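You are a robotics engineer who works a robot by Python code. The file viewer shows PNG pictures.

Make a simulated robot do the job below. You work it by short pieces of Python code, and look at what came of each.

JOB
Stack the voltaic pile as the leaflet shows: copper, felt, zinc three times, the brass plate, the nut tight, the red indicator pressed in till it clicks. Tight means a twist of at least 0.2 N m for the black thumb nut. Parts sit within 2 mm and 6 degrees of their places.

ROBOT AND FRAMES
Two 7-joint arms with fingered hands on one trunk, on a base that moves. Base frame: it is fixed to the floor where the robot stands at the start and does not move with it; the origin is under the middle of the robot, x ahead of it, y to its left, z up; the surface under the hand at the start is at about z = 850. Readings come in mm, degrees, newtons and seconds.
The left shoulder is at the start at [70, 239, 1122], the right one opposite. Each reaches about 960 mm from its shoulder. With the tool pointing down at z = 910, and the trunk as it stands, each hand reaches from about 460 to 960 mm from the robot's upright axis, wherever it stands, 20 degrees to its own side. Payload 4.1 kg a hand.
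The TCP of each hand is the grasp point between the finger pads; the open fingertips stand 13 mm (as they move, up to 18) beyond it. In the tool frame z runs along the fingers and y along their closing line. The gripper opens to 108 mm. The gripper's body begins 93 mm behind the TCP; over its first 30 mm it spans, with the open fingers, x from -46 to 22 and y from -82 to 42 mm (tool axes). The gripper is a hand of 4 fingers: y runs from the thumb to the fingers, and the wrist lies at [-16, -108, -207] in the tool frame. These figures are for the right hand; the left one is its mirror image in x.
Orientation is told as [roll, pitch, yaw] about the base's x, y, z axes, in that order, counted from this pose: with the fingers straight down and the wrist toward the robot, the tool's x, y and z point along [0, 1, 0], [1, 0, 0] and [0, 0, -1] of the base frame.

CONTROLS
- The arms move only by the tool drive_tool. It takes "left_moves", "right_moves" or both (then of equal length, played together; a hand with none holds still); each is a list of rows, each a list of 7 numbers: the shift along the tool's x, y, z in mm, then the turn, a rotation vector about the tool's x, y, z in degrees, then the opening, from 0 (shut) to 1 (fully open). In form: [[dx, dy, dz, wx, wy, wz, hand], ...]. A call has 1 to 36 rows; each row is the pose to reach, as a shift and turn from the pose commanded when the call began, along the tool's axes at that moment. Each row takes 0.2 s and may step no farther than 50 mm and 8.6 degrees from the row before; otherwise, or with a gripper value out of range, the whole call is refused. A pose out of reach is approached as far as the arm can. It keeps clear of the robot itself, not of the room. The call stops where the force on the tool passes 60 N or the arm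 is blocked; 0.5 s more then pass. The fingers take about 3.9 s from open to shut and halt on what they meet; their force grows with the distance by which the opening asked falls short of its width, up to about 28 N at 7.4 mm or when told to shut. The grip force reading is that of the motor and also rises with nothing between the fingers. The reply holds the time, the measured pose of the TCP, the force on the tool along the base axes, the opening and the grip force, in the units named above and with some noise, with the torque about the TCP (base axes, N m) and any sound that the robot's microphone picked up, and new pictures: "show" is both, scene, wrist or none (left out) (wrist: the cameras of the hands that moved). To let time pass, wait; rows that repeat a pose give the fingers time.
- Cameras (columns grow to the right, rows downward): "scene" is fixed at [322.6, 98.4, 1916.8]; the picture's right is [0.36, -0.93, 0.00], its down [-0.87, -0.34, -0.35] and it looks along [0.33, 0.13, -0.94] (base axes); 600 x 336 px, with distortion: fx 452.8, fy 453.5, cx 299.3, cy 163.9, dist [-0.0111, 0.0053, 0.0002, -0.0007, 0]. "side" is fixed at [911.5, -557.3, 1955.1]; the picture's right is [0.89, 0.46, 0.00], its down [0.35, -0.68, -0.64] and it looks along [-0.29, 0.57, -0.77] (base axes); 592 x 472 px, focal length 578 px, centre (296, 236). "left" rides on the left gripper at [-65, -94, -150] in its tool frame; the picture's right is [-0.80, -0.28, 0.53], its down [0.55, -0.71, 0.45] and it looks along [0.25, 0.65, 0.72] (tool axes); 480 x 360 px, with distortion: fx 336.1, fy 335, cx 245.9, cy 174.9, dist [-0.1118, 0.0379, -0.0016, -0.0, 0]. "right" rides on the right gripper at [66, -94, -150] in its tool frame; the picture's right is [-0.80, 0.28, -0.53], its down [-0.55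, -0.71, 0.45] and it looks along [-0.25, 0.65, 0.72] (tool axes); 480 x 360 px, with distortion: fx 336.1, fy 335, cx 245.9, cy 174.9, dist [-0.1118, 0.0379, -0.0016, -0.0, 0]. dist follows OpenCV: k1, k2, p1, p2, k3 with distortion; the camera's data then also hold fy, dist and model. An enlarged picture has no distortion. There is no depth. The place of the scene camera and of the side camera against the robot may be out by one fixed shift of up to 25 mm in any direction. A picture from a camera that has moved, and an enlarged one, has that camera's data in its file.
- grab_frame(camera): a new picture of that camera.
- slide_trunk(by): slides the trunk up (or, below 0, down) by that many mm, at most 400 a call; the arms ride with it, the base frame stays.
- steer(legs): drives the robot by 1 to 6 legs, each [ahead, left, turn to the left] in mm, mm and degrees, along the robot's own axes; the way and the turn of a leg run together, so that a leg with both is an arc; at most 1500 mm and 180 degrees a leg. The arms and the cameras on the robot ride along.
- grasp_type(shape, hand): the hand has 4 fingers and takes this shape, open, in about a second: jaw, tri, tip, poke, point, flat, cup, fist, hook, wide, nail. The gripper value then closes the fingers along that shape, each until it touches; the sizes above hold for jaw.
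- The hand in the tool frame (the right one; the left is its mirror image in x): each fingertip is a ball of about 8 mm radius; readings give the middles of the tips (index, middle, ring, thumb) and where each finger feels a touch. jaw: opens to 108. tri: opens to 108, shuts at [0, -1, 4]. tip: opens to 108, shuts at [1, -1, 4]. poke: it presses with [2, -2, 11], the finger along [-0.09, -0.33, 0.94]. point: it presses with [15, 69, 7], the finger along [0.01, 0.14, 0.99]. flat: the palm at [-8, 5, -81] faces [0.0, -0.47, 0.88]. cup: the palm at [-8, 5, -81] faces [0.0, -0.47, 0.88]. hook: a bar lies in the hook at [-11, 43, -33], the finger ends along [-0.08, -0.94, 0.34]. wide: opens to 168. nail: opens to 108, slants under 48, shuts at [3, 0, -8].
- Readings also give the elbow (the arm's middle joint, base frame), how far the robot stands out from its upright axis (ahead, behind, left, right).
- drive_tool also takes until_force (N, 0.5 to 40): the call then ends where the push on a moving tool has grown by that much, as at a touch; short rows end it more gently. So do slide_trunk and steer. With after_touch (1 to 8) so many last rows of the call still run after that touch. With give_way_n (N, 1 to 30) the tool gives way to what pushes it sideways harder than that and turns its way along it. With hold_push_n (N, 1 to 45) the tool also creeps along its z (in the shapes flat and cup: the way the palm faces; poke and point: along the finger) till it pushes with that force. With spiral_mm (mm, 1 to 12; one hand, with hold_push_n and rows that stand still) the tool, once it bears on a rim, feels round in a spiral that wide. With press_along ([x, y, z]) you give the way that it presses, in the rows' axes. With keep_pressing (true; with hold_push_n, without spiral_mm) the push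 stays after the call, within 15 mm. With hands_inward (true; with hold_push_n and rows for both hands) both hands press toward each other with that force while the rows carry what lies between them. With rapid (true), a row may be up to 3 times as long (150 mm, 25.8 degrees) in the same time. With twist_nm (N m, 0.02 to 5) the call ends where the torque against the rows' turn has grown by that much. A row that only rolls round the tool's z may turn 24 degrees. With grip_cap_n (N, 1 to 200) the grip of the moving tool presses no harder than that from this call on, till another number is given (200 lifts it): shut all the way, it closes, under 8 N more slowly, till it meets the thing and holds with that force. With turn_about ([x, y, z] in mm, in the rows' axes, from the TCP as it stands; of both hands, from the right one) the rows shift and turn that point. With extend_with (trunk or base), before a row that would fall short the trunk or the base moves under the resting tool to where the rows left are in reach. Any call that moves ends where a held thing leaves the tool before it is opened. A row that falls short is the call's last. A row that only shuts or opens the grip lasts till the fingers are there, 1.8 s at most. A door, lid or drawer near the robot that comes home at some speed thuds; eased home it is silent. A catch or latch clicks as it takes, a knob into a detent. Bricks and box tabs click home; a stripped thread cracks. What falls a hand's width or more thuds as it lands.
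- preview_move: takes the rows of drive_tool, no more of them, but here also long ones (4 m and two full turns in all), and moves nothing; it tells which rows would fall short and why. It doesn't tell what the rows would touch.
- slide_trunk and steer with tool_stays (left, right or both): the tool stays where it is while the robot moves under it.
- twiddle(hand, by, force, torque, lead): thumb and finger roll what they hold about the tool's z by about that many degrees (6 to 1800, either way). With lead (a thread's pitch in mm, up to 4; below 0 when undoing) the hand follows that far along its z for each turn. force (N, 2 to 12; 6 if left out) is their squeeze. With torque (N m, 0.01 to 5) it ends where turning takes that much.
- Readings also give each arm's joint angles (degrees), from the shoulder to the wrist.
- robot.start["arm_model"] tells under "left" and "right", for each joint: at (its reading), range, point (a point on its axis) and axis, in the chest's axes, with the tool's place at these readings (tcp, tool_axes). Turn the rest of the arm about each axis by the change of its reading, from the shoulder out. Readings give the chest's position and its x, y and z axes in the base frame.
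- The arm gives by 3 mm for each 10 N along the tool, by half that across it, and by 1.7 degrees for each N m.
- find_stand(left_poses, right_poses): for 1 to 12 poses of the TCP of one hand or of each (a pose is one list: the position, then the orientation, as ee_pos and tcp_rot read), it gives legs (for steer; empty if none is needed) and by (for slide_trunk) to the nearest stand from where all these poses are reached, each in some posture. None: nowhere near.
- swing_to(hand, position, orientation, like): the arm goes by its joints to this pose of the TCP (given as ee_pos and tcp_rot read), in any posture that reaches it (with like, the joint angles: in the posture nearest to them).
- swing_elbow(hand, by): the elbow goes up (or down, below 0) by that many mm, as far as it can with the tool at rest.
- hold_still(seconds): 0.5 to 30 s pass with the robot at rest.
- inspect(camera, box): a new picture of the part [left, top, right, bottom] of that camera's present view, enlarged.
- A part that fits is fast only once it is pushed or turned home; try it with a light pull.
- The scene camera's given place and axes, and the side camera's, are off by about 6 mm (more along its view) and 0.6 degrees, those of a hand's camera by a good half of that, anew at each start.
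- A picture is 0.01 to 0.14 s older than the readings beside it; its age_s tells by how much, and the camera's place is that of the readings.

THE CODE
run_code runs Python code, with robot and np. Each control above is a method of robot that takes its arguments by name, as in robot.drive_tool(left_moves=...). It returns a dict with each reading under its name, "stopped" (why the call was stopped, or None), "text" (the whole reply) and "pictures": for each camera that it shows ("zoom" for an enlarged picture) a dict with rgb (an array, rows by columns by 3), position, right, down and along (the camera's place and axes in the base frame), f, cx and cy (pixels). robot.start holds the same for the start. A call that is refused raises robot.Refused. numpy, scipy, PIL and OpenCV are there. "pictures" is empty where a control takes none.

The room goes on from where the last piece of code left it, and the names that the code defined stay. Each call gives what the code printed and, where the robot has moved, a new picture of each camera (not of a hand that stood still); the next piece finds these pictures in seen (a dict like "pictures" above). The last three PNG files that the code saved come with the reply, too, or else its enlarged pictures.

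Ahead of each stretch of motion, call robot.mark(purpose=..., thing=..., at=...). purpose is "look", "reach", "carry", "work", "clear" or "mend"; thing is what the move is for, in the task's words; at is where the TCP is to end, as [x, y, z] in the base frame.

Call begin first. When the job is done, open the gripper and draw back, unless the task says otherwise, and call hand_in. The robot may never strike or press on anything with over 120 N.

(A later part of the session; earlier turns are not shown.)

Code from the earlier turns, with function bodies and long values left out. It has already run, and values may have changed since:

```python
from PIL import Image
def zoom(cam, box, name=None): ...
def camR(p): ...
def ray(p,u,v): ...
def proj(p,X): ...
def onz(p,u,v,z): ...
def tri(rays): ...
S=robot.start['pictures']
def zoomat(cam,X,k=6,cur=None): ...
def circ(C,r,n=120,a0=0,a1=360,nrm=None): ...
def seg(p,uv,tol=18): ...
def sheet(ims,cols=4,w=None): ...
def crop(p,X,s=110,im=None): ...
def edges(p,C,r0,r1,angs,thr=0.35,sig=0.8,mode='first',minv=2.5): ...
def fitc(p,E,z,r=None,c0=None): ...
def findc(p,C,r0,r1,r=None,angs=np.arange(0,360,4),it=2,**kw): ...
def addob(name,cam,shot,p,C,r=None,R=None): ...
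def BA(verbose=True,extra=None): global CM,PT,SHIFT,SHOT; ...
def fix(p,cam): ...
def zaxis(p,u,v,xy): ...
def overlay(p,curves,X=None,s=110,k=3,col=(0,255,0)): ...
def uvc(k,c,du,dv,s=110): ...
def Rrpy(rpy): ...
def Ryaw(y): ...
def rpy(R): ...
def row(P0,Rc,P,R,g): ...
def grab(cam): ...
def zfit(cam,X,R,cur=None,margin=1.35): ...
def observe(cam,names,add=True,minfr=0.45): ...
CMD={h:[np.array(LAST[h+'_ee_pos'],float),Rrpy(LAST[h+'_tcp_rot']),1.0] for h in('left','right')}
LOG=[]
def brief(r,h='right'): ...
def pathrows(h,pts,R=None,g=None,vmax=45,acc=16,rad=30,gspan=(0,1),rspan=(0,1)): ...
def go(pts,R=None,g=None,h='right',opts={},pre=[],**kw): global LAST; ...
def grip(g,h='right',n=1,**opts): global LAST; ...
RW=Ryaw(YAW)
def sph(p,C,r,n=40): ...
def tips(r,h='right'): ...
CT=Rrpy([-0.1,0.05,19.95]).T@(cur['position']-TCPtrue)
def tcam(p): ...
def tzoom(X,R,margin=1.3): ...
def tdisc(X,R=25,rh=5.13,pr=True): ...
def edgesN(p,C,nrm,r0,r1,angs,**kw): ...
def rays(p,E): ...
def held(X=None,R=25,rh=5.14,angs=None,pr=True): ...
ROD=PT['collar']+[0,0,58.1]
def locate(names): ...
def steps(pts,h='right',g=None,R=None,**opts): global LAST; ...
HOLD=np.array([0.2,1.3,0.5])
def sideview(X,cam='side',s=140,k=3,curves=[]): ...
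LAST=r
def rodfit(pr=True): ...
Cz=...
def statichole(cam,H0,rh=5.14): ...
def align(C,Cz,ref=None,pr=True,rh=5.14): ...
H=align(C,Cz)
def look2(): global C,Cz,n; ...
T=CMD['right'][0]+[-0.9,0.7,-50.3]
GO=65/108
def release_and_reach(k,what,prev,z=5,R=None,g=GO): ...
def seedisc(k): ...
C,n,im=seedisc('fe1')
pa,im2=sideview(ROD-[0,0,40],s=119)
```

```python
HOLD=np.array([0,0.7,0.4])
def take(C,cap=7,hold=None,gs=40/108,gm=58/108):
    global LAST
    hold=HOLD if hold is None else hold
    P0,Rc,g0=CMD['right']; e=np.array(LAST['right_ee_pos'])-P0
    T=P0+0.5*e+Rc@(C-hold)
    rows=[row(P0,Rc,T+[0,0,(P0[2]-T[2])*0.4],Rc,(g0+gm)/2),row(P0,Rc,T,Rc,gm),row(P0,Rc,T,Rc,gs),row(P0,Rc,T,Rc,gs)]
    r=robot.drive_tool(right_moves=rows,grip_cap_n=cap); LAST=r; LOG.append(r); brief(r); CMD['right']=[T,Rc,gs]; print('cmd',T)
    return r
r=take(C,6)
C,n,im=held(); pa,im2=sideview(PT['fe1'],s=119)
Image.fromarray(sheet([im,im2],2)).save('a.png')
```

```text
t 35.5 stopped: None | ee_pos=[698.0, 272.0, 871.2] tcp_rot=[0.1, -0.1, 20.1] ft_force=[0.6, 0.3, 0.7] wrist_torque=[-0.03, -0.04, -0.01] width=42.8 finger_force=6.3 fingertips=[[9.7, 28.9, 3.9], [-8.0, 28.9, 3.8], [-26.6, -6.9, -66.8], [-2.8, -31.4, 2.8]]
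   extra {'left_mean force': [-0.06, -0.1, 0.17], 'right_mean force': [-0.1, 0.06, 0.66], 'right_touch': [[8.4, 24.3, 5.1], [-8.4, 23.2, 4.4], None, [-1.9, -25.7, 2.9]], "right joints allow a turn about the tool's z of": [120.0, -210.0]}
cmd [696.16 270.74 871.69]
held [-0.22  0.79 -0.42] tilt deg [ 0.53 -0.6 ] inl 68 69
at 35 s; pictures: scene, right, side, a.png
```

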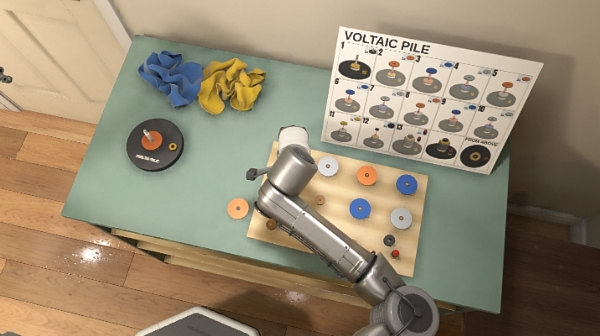

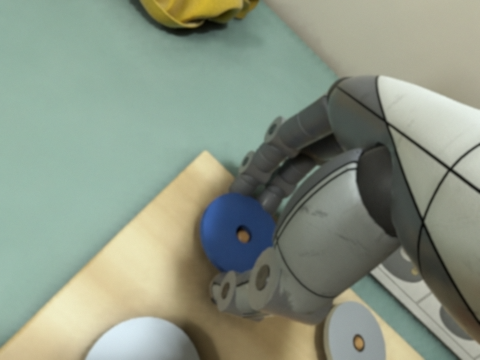

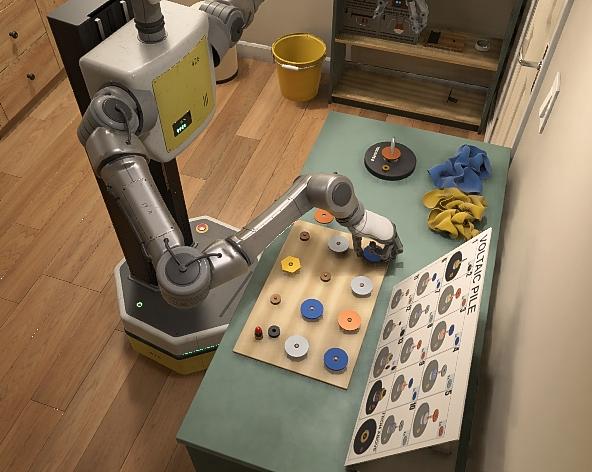

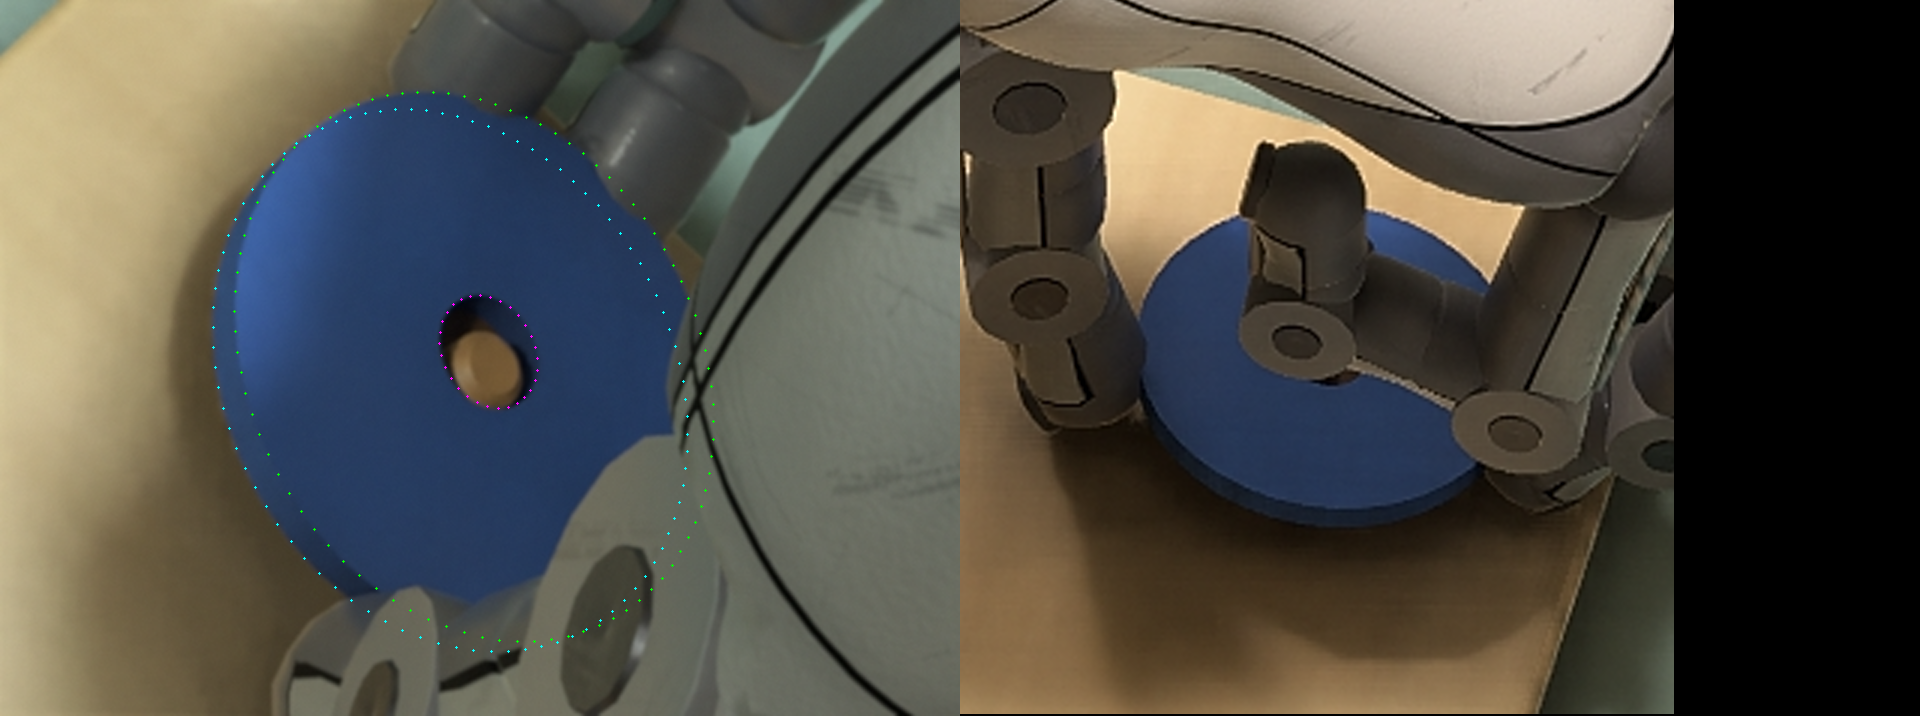

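```python
RODC=np.array([614.6,597.5,940.4])   # rod top, in commanded coordinates
def carry(C,what,gap=10,R=None,zend=890):
    global LAST
    P0,Rc,g=CMD['right']; P0=P0.copy(); R=Rc if R is None else R
    T=RODC-R@C+[0,0,gap]; robot.mark(purpose='carry',thing=what,at=[float(T[0]),float(T[1]),zend])
    pre=[row(P0,Rc,P0+[0,0,z],Rc,g) for z in (1.5,5)]
    CMD['right'][0]=P0+[0,0,5]; zt=T[2]+12
    rows,end=pathrows('right',[P0+[0,0,42],[*(T[:2]*0.72+P0[:2]*0.28),zt],[T[0],T[1],zt],T+[0,0,3]],R,rad=[18,60,10],acc=8,vmax=42,rspan=(0.12,0.85))
    for q in rows: q[2]-=5
    rows=pre+rows+[row(P0,Rc,T+[0,0,z],R,g) for z in (1,0)]
    r=robot.drive_tool(right_moves=rows); LAST=r; LOG.append(r); brief(r); CMD['right']=[T,R,g]; print('cmd',T,'e',np.array(r['right_ee_pos'])-T)
    if r['stopped']: CMD['right'][:2]=[np.array(r['right_ee_pos'],float),Rrpy(r['right_tcp_rot'])]
    return r
r=carry(C,'first felt disc',zend=892)
if not r['stopped']:
    C,n,im=held(); C1,Cz,im2=rodfit(); H=align(C,Cz)
    pa,im2=sideview(ROD-[0,0,10],s=119); Image.fromarray(sheet([im,im2],2)).save('a.png')
```

```text
t 39.5 stopped: None | ee_pos=[614.5, 599.8, 950.4] tcp_rot=[0.1, 0.0, 20.1] ft_force=[0.0, -0.5, 1.2] wrist_torque=[0.0, 0.01, 0.0] width=42.3 finger_force=6.1 fingertips=[[10.7, 29.0, 4.0], [-8.0, 28.9, 3.8], [-26.5, -4.2, -71.1], [-2.8, -31.4, 2.8]]
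   extra {'right_touch': [[7.8, 22.9, 4.0], [-7.4, 22.8, 4.3], None, [-1.6, -25.5, 3.3]], "right joints allow a turn about the tool's z of": [60.0, -120.0]}
cmd [613.78 597.44 949.98] e [0.72 2.36 0.42]
held [-0.33  0.6   0.01] tilt deg [0.72 0.12] inl 65 68
collar [ 1.57 -3.26 67.22] by size [ 3.22 -5.69 61.53] 21
hand [ 7.17 -1.27  3.41] side [12.2  -8.04  3.41] 0.72 4 fused [ 7.17 -1.27  3.41]
at 40 s; pictures: scene, right, side, a.png
```

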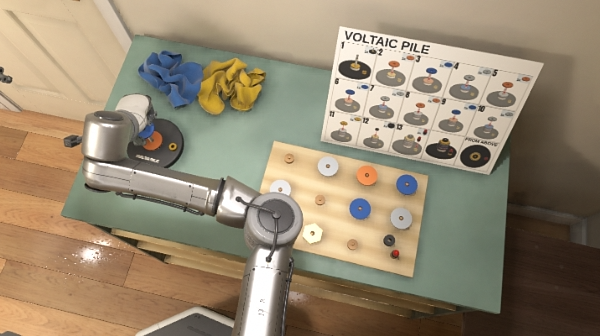

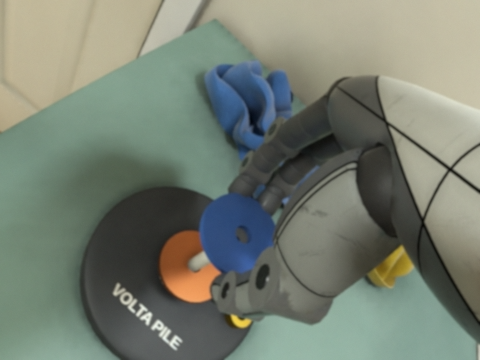

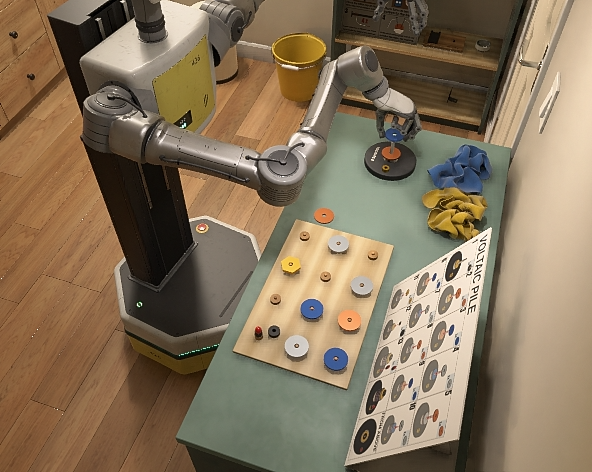

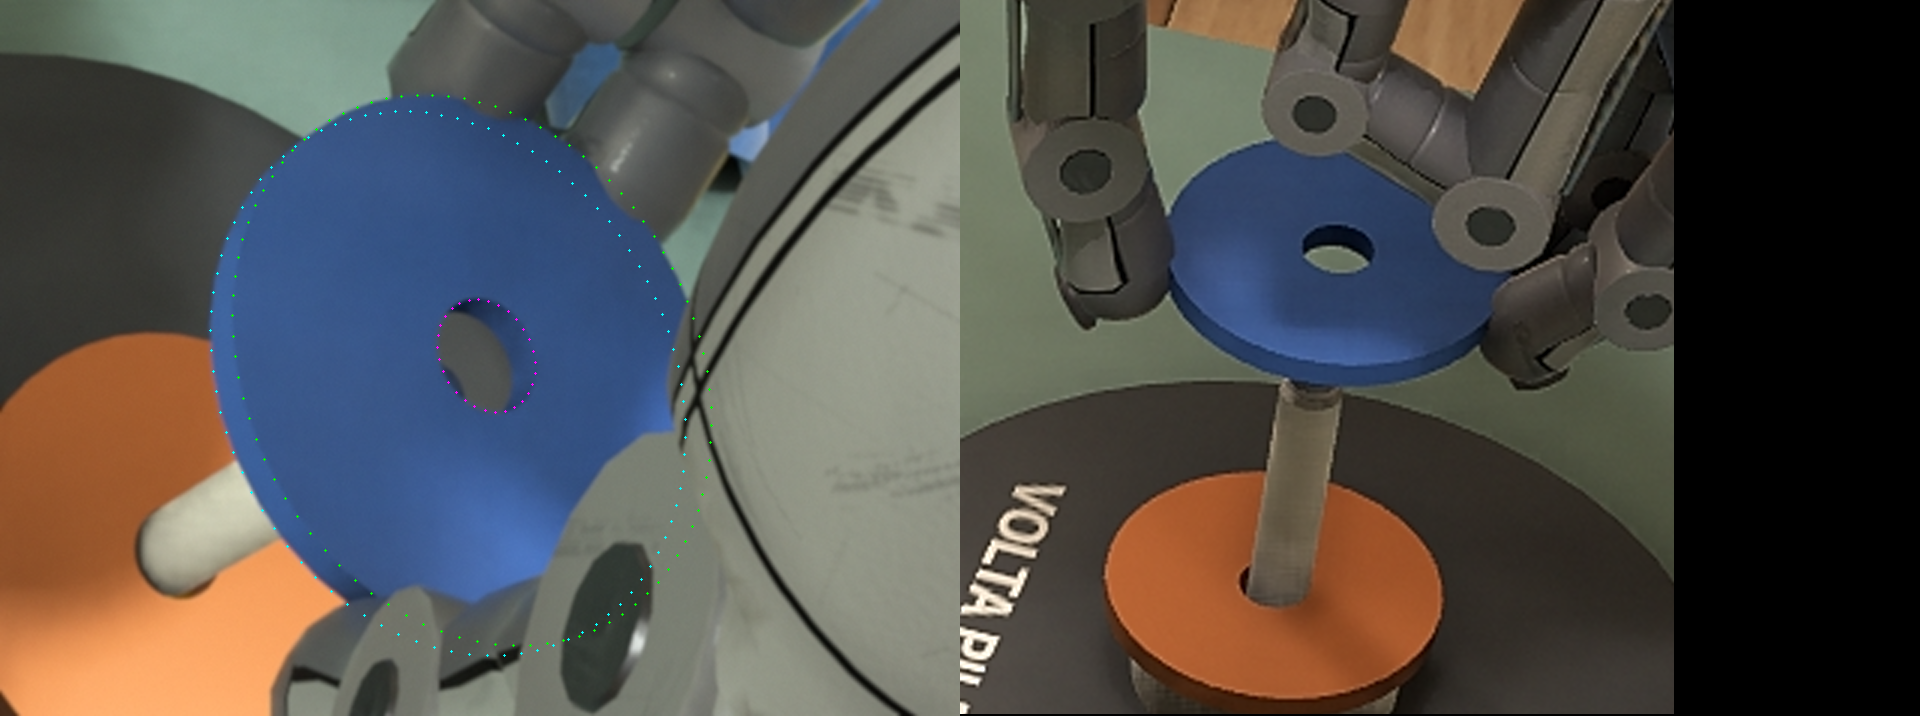

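```python
NP=[1]
def piletop():
    X=PT['collar']+[0,0,4*NP[0]]; p=fix(zoomat('side',X,cur=fix(S['side'],'side')),'side')
    C,r,E,fr=findc(p,X,22.5,27,thr=0.15,r=25.03,it=3); return C,len(E)
def rodfit(pr=True):
    W,nE=piletop()
    Rm=Rrpy(LAST['right_tcp_rot']); X=Rm.T@(W-np.array(LAST['right_ee_pos'])-[1.5,0,1.5]); p,raw=tzoom(X,25,1.4)
    C,rr,E,fr=findc(p,X,20,30,thr=0.15,r=25,it=3,angs=np.arange(0,360,3)); C,rr,E,fr=findc(p,C,23.5,26.5,thr=0.15,angs=np.arange(0,360,3))
    Cz=CT+(C-CT)*25/rr
    if pr: print('pile top',W-PT['collar'],nE,'in tool',C,'by size',Cz,len(E))
    return W,Cz,overlay(p,[np.array([onz(p,u,v,C[2]) for u,v in E])],k=2)
W,Cz,im2=rodfit(); H=align(C,Cz,W)
print('by readings',np.array(LAST['right_ee_pos'])+RW@C-ROD)
```

```text
pile top [-0.71 -0.28  4.  ] 86 in tool [-1.05 -0.64 64.72] by size [-0.83 -0.95 64.01] 75
hand [0.62 0.62 9.9 ] side [0.18 0.96 9.9 ] 5.26 86 fused [ 0.3   0.64 10.19]
by readings [-0.42  0.57  9.11]
at 40 s; pictures: 173_zoom.png, 174_zoom.png, 175_zoom.png
```

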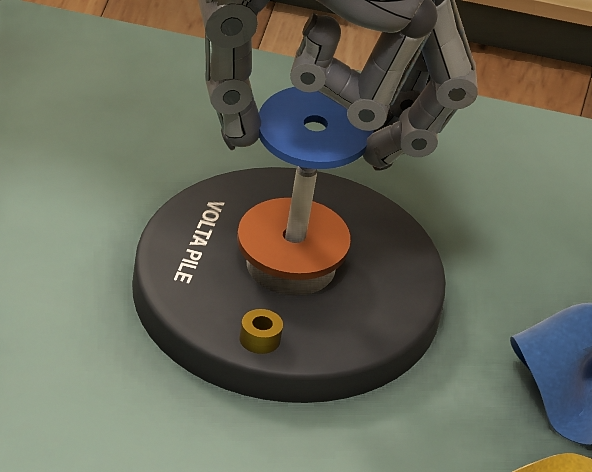

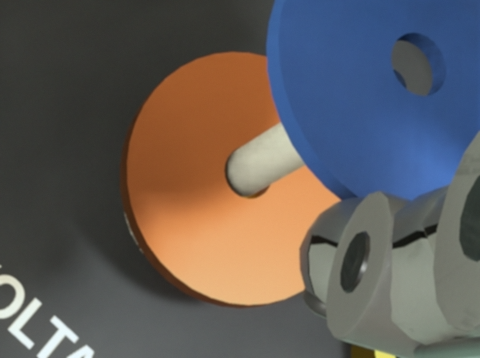

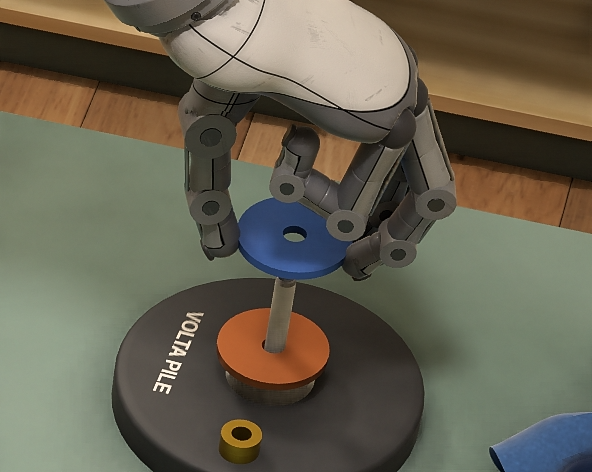

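```python
IMPL=[[615.6,596.8],[614.5,597.6],[615.4,597.8]]
def insert(C,H,th=4,gap=1.5,uf=3):
    P0,Rc,g=CMD['right']; T=P0+(ROD-H); imp=(T+Rc@C)[:2]; IMPL.append(list(imp))
    m=np.mean(IMPL,0); T[:2]+=0.5*(m-imp); RODC[:2]=m
    zend=-58.1+4*NP[0]+th+gap
    zs=[th+3.5,th+1.2,th-0.8,th-3.5]; z=zs[-1]
    while z-5>zend+3: z-=5 if (z<-14+th-4) else 3.5; zs.append(z)
    zs+=[(z+zend)/2-0.8,zend] if z-zend>3 else [zend]
    r=steps([T+[0,0,z] for z in zs],until_force=uf); print('implied',imp,'gap left',r['right_ee_pos'][2]-(T[2]+zend-gap))
    return r,r['right_ee_pos'][2]-(T[2]+zend-gap)
def look2(name='a.png'):
    p,raw=tzoom(HOLD,25)
    pa,im=sideview(np.array(LAST['right_ee_pos'])-[0,0,10],s=119)
    Image.fromarray(sheet([overlay(p,[circ(C,25,60,nrm=n),circ(C,5.14,20,nrm=n)],k=2),im],2)).save(name)
r,gl=insert(C,H); look2()
```

```text
t 43.1 stopped: None | ee_pos=[611.7, 598.1, 891.2] tcp_rot=[0.1, -0.1, 20.1] ft_force=[2.7, 2.0, 1.7] wrist_torque=[0.02, 0.0, 0.02] width=42.6 finger_force=5.8 fingertips=[[9.1, 28.8, 4.5], [-8.0, 28.9, 3.8], [-26.6, -4.4, -70.6], [-2.8, -29.7, 3.1]]
   extra {'right_touch': [[6.8, 23.9, 2.8], [-8.2, 22.6, 4.0], None, [0.2, -24.0, 3.1]], "right joints allow a turn about the tool's z of": [60.0, -120.0]}
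implied [614.16 596.69] gap left 1.5144019366549628
at 43 s; pictures: scene, right, side, a.png
```

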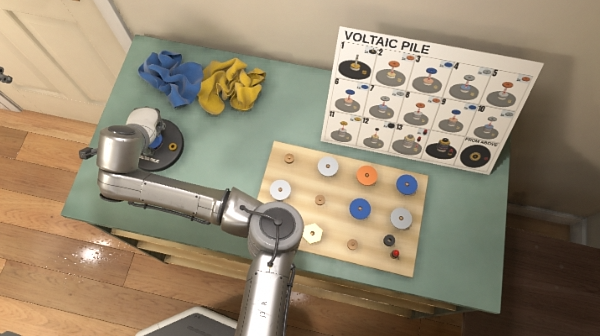

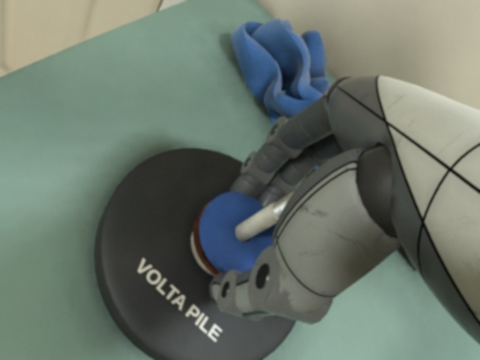

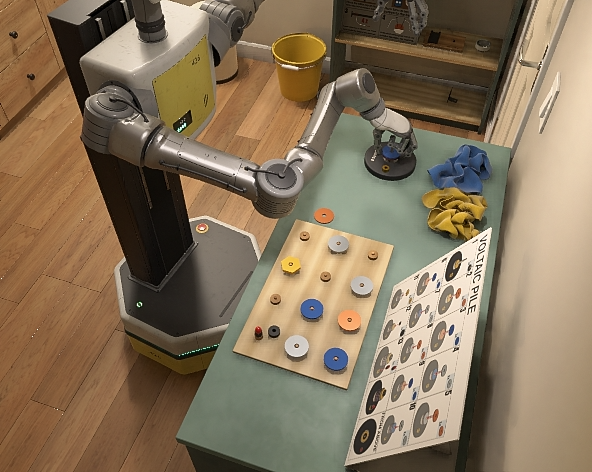

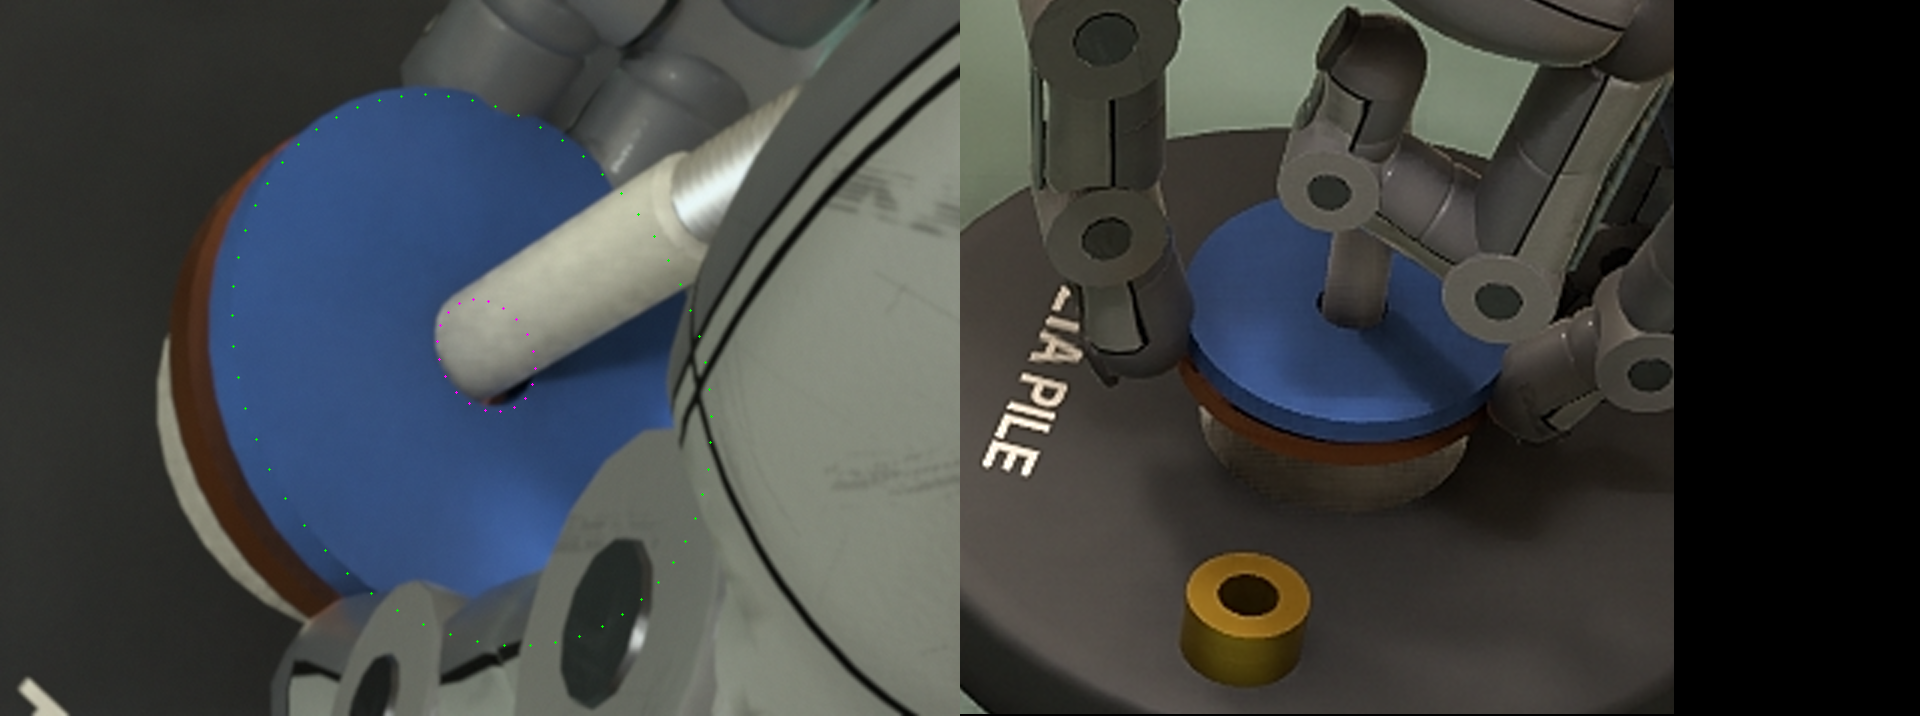

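```python
def checkbase():
    for cam in('side','scene'):
        try:
            p=fix(zoomat(cam,PT['sock'],cur=fix(S[cam],cam)),cam); Cs,r,E,fr=findc(p,PT['sock'],6.5,12,thr=0.2,it=3); print(cam,'socket moved',(Cs-PT['sock'])[:2],len(E))
        except Exception as ex: print(cam,'hidden')
    W,nE=piletop(); print('pile top',W-PT['collar'],nE)
def fetch(k,what,prev,cap=7):
    global C,n
    r=release_and_reach(k,what,prev); NP[0]+=1; checkbase()
    C,n,im=seedisc(k); pa,im2=sideview(ROD-[0,0,35],s=119)
    if not r['stopped'] and np.linalg.norm(C[:2])<5 and 2<C[2]<9:
        take(C,cap); C,n,im=held()
    Image.fromarray(sheet([im,im2],2)).save('a.png')
fetch('zn1','first zinc disc','first felt disc')
```

```text
t 44.5 stopped: None | ee_pos=[611.5, 598.5, 890.7] tcp_rot=[0.1, -0.1, 20.1] ft_force=[-0.5, 0.4, 0.1] wrist_torque=[0.01, -0.01, 0.01] width=65.7 finger_force=0.1 fingertips=[[8.3, 39.9, 4.4], [-9.7, 39.6, 3.4], [-27.8, -8.3, -61.1], [-4.0, -41.4, 3.4]]
   extra {'left_mean force': [-0.12, 0.07, -0.01], 'right_mean force': [0.28, 0.62, 0.18], "right joints allow a turn about the tool's z of": [60.0, -120.0]}
t 47.6 stopped: None | ee_pos=[613.2, 261.8, 876.6] tcp_rot=[0.0, 0.0, 20.0] ft_force=[-0.2, -0.7, 0.0] wrist_torque=[-0.01, 0.02, 0.01] width=66.1 finger_force=0.0 fingertips=[[8.3, 39.9, 4.4], [-9.7, 39.6, 3.4], [-27.0, -8.2, -60.5], [-4.0, -41.4, 3.4]]
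   extra {"right joints allow a turn about the tool's z of": [100.0, -230.0]}
side socket moved [ 0.04 -0.  ] 90
scene socket moved [0.02 0.03] 90
pile top [-0.37 -0.31  8.  ] 86
held [-0.14 -2.25  6.89] tilt deg [-0.41 -0.21] inl 74 72
t 49.2 stopped: None | ee_pos=[610.6, 262.2, 870.0] tcp_rot=[0.1, 0.0, 20.2] ft_force=[1.2, -0.9, 2.9] wrist_torque=[-0.02, 0.02, 0.03] width=45.7 finger_force=7.0 fingertips=[[9.4, 30.2, 4.5], [-10.5, 30.7, 4.5], [-27.2, -5.5, -68.0], [-1.9, -28.9, 3.8]]
   extra {'left_mean force': [0.18, 0.01, 0.09], 'right_mean force': [0.49, 0.06, 2.29], 'right_touch': [[6.8, 23.7, 4.5], [-8.2, 26.5, 5.1], None, [-1.8, -24.9, 4.8]], "right joints allow a turn about the tool's z of": [100.0, -230.0]}
cmd [609.45 259.67 870.34]
held [-1.98  2.19 -0.34] tilt deg [-0.09 -0.06] inl 56 72
at 49 s; pictures: scene, right, side, a.png
```

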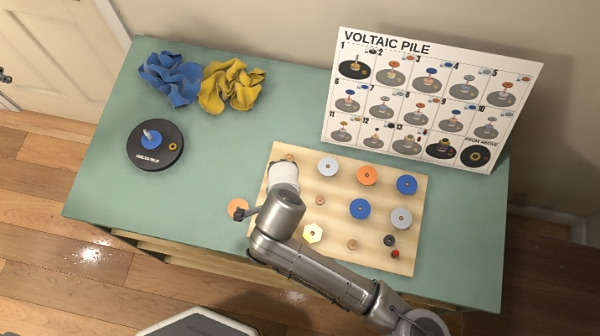

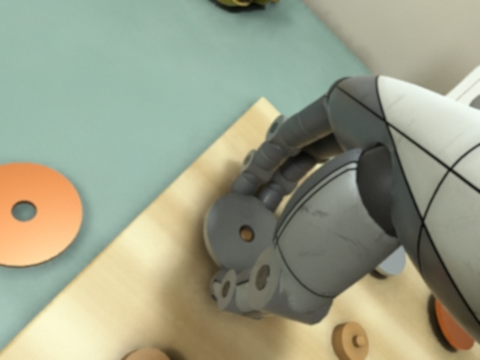

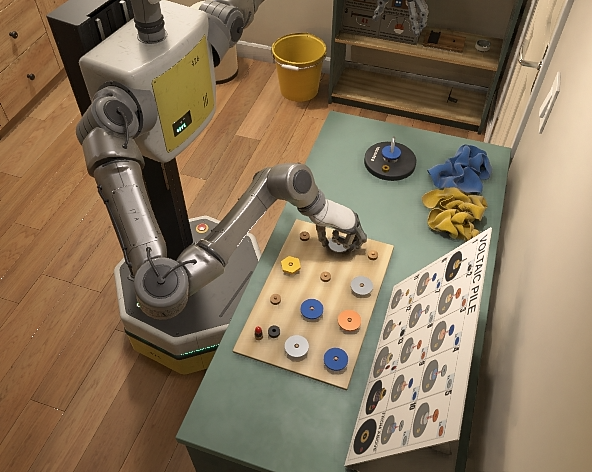

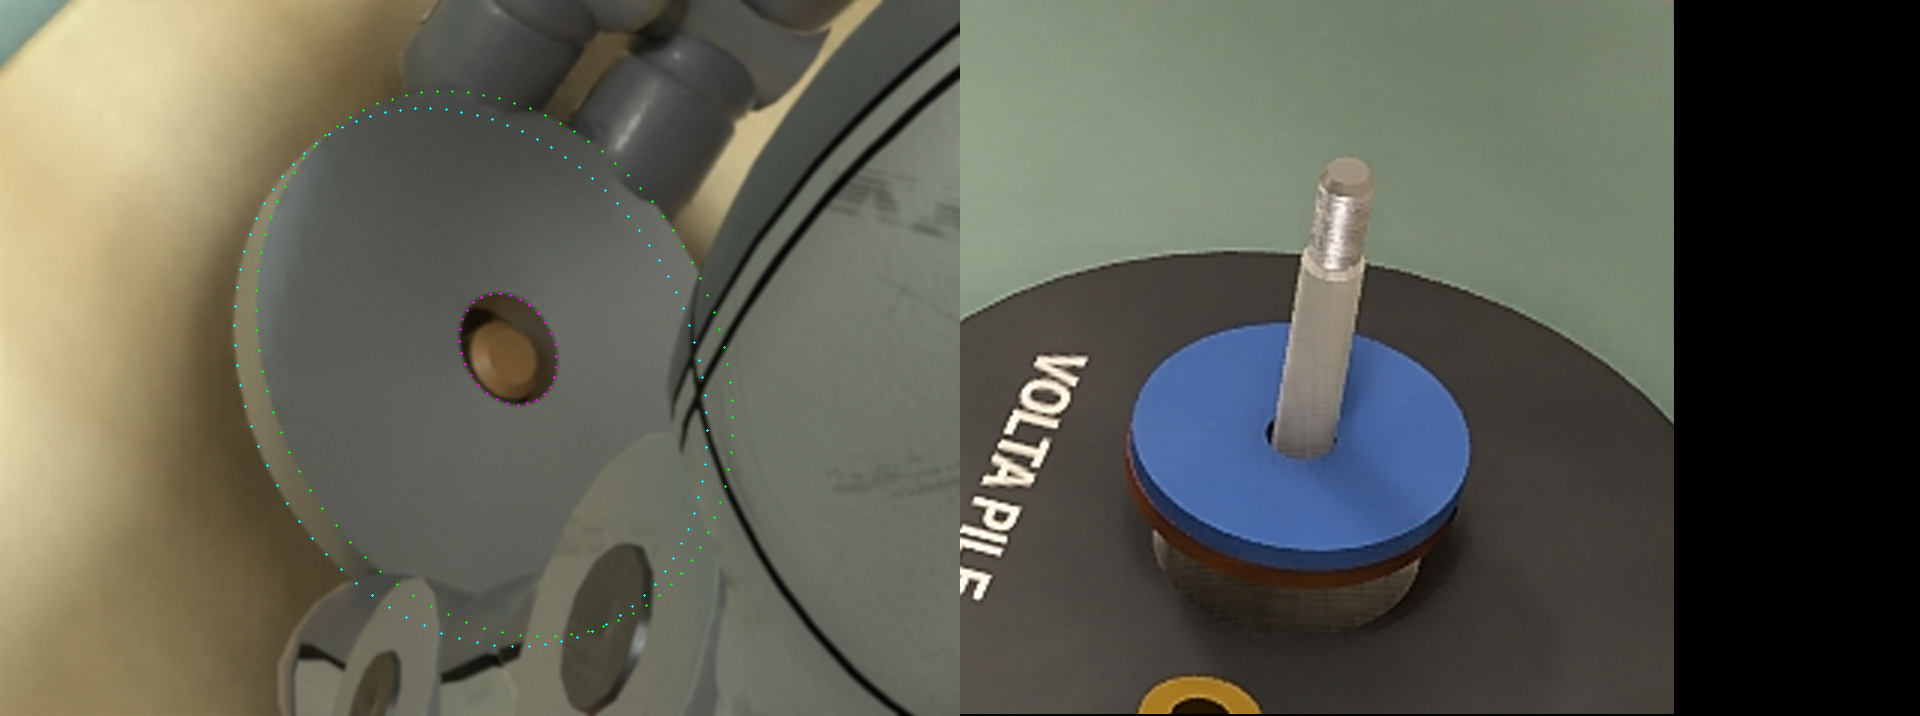

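```python
def bring(what):
    global C,n,H,Cz,W
    r=carry(C,what,zend=888+4*NP[0])
    if r['stopped']: return False
    C,n,im=held(); W,Cz,im2=rodfit(); H=align(C,Cz,W)
    print('by readings',np.array(LAST['right_ee_pos'])+CMD['right'][1]@C-ROD)
    pa,im2=sideview(ROD-[0,0,10],s=119); Image.fromarray(sheet([im,im2],2)).save('a.png')
    return np.linalg.norm((H-ROD)[:2])<3.5 and 7.5<(H-ROD)[2]<13 and n[2]>0.997
def insert(C,H,th=4,gap=1.5,uf=3):
    P0,Rc,g=CMD['right']; T=P0+(ROD-H); imp=(T+Rc@C)[:2]; IMPL.append(list(imp))
    m=np.mean(IMPL,0); T[:2]+=0.5*(m-imp); RODC[:2]=m
    zend=-58.1+4*NP[0]+th+gap
    zs=[th+3.5,th+1.2,th-0.8,th-3.5]; z=zs[-1]
    while z-5>zend+3: z-=5 if (z<-14+th-4) else 3.5; zs.append(z)
    zs+=[(z+zend)/2-0.8,zend] if z-zend>3 else [zend]
    r=steps([T+[0,0,z]+np.array([1,0.4,0])*max(0,-z)/50 for z in zs],until_force=uf); print('implied',imp,'gap left',r['right_ee_pos'][2]-(T[2]+zend-gap))
    return r,r['right_ee_pos'][2]-(T[2]+zend-gap)
if bring('first zinc disc'):
    r,gl=insert(C,H); look2('b.png')
```

```text
t 53.2 stopped: None | ee_pos=[611.7, 600.1, 951.5] tcp_rot=[0.1, 0.1, 20.2] ft_force=[-0.4, 0.6, -0.8] wrist_torque=[-0.04, -0.03, -0.02] width=43.6 finger_force=7.1 fingertips=[[10.1, 30.5, 4.2], [-8.7, 30.0, 3.6], [-26.4, -4.4, -71.2], [-1.9, -28.9, 3.8]]
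   extra {'right_touch': [[7.6, 24.0, 4.3], [-7.9, 25.0, 3.9], None, [-3.6, -22.5, 2.9]], "right joints allow a turn about the tool's z of": [60.0, -120.0]}
cmd [612.18 598.34 950.06] e [-0.48  1.76  1.44]
held [-1.97  2.07  0.2 ] tilt deg [ 1.17 -0.39] inl 63 72
pile top [-0.36 -0.32  8.  ] 83 in tool [-2.02  0.99 61.81] by size [-1.76  0.62 61.01] 61
hand [ 1.2  -0.07 10.7 ] side [ 1.05 -0.39 10.7 ] 5.25 90 fused [ 1.07 -0.19 10.61]
by readings [-1.29 -0.17 10.02]
t 56.5 stopped: None | ee_pos=[611.9, 599.5, 896.4] tcp_rot=[0.1, 0.1, 20.2] ft_force=[0.2, 0.6, 1.4] wrist_torque=[0.01, -0.01, -0.01] width=43.0 finger_force=7.4 fingertips=[[9.7, 30.2, 5.2], [-8.7, 30.0, 3.6], [-26.4, -4.4, -71.2], [-1.9, -28.9, 3.8]]
   extra {'right_touch': [[6.7, 24.1, 5.0], [-9.0, 24.7, 3.5], None, [-3.5, -23.0, 3.6]], "right joints allow a turn about the tool's z of": [60.0, -120.0]}
implied [613.73 597.38] gap left 3.0423250800012056
at 57 s; pictures: scene, right, side, a.png, b.png
```

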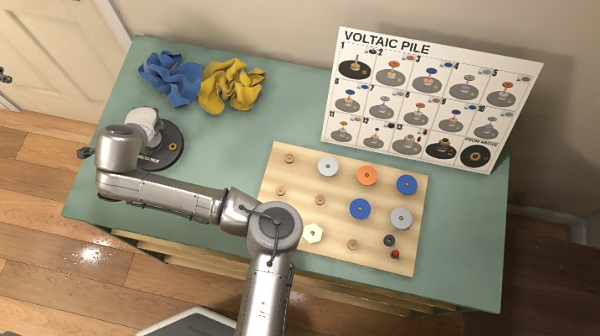

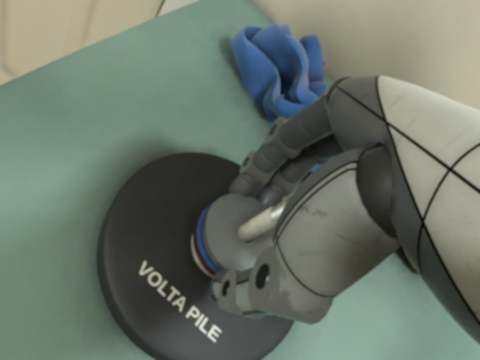

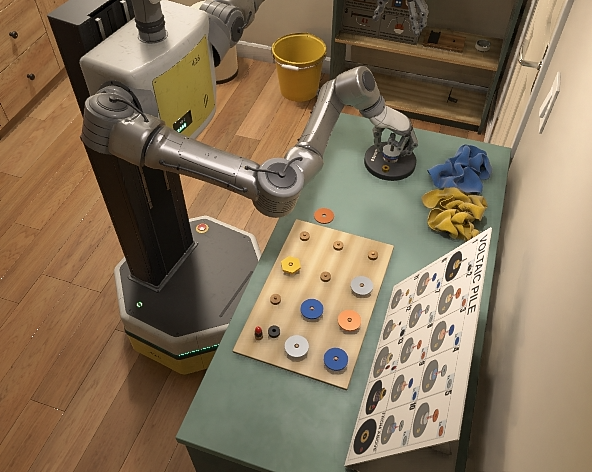

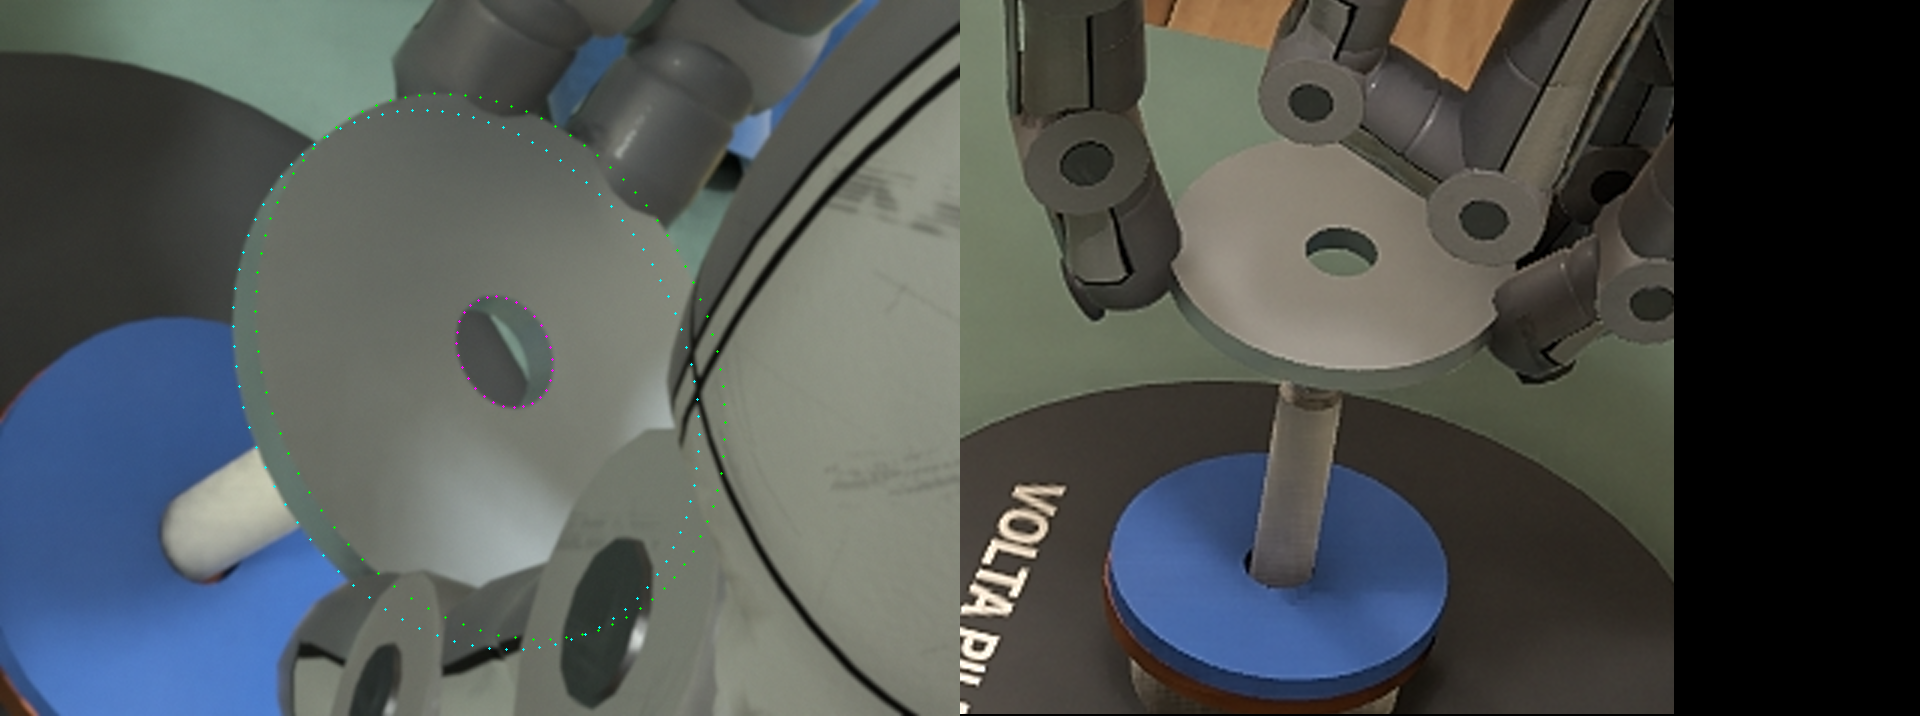

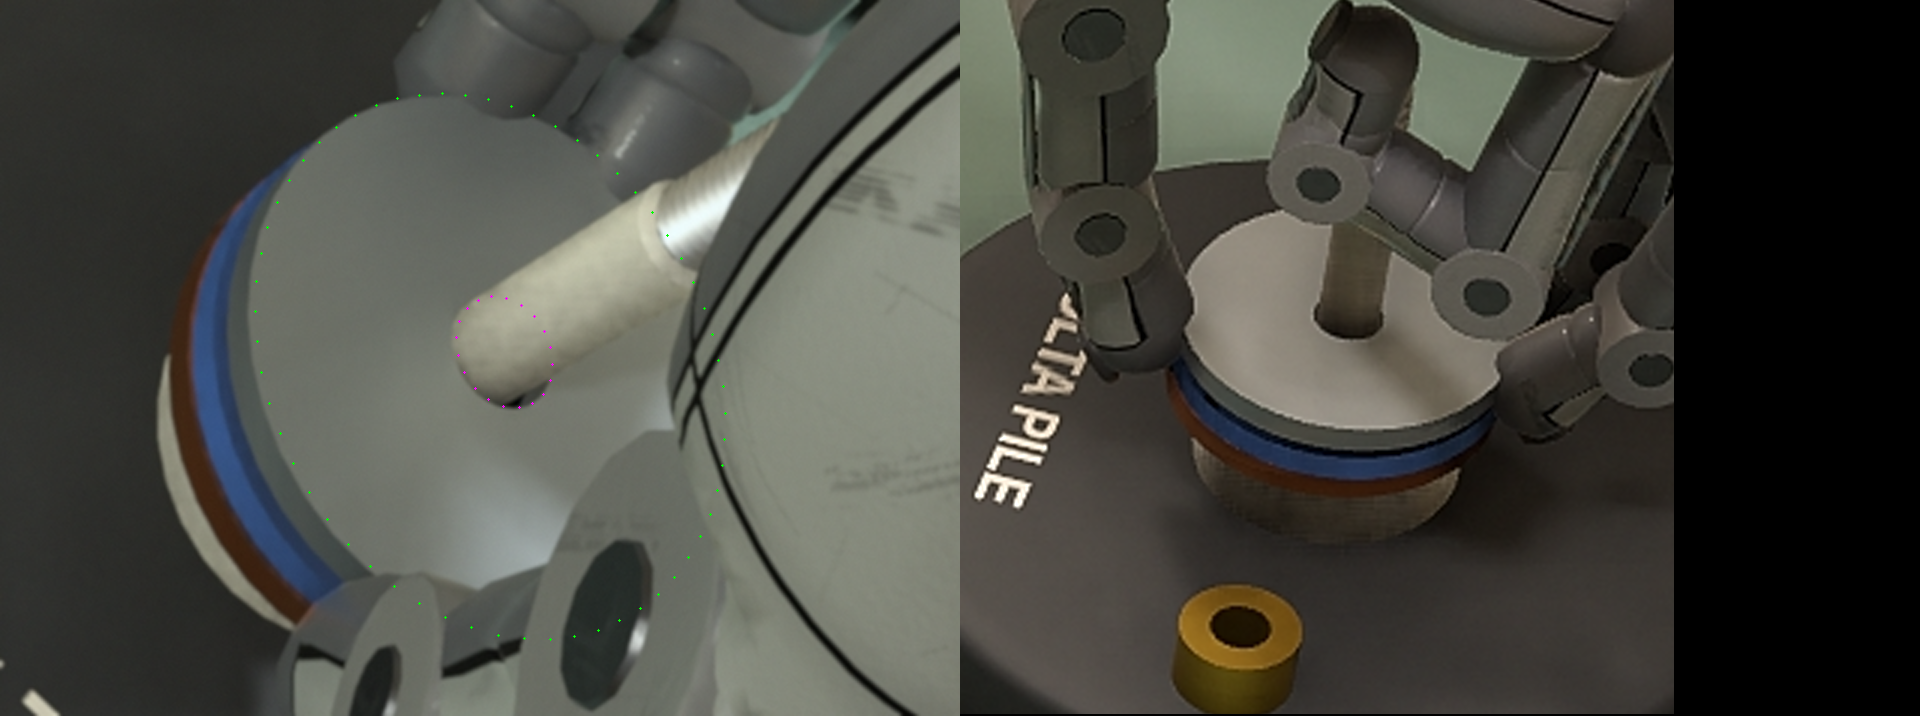

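```python
HOLD=np.array([0,0.7,0.6])
fetch('cu3','second copper disc','first zinc disc')
```

```text
t 58.1 stopped: None | ee_pos=[611.5, 598.9, 894.9] tcp_rot=[0.1, 0.1, 20.2] ft_force=[-0.1, -0.5, -0.5] wrist_torque=[-0.03, 0.04, 0.01] width=64.9 finger_force=0.0 fingertips=[[7.9, 40.2, 5.4], [-9.2, 40.2, 3.9], [-27.0, -6.7, -59.8], [-4.7, -40.8, 2.6]]
   extra {'left_mean force': [0.02, 0.06, 0.02], 'right_mean force': [-0.04, -0.26, 0.62], "right joints allow a turn about the tool's z of": [60.0, -120.0]}
t 62.2 stopped: None | ee_pos=[716.4, 79.6, 874.8] tcp_rot=[0.2, 0.0, 20.2] ft_force=[0.5, 0.0, 0.6] wrist_torque=[0.02, -0.01, 0.03] width=65.0 finger_force=0.0 fingertips=[[7.9, 40.2, 5.4], [-9.2, 40.2, 3.9], [-27.1, -8.0, -60.3], [-4.7, -40.8, 2.6]]
   extra {"right joints allow a turn about the tool's z of": [140.0, -180.0]}
side socket moved [0.04 0.01] 90
scene socket moved [0.02 0.04] 90
pile top [ 0.43 -0.63 12.  ] 83
held [-1.22  2.94  3.72] tilt deg [-0.52 -0.24] inl 83 72
t 64.4 stopped: None | ee_pos=[719.2, 79.2, 870.7] tcp_rot=[0.2, 0.0, 20.2] ft_force=[1.2, -0.2, 1.4] wrist_torque=[0.03, -0.07, -0.01] width=42.9 finger_force=6.6 fingertips=[[9.8, 30.1, 4.4], [-9.0, 29.2, 4.0], [-27.2, -7.6, -65.7], [-1.7, -29.9, 2.6]]
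   extra {'left_mean force': [0.07, 0.33, 0.1], 'right_mean force': [-0.01, -0.06, 0.98], 'right_touch': [[9.5, 25.6, 7.2], [-8.0, 23.9, 3.6], None, [-0.9, -24.2, 2.6]], "right joints allow a turn about the tool's z of": [140.0, -180.0]}
cmd [720.34  78.78 872.82]
held [0.02 1.51 0.03] tilt deg [-0.4  -0.17] inl 65 72
at 64 s; pictures: scene, right, side, a.png
```

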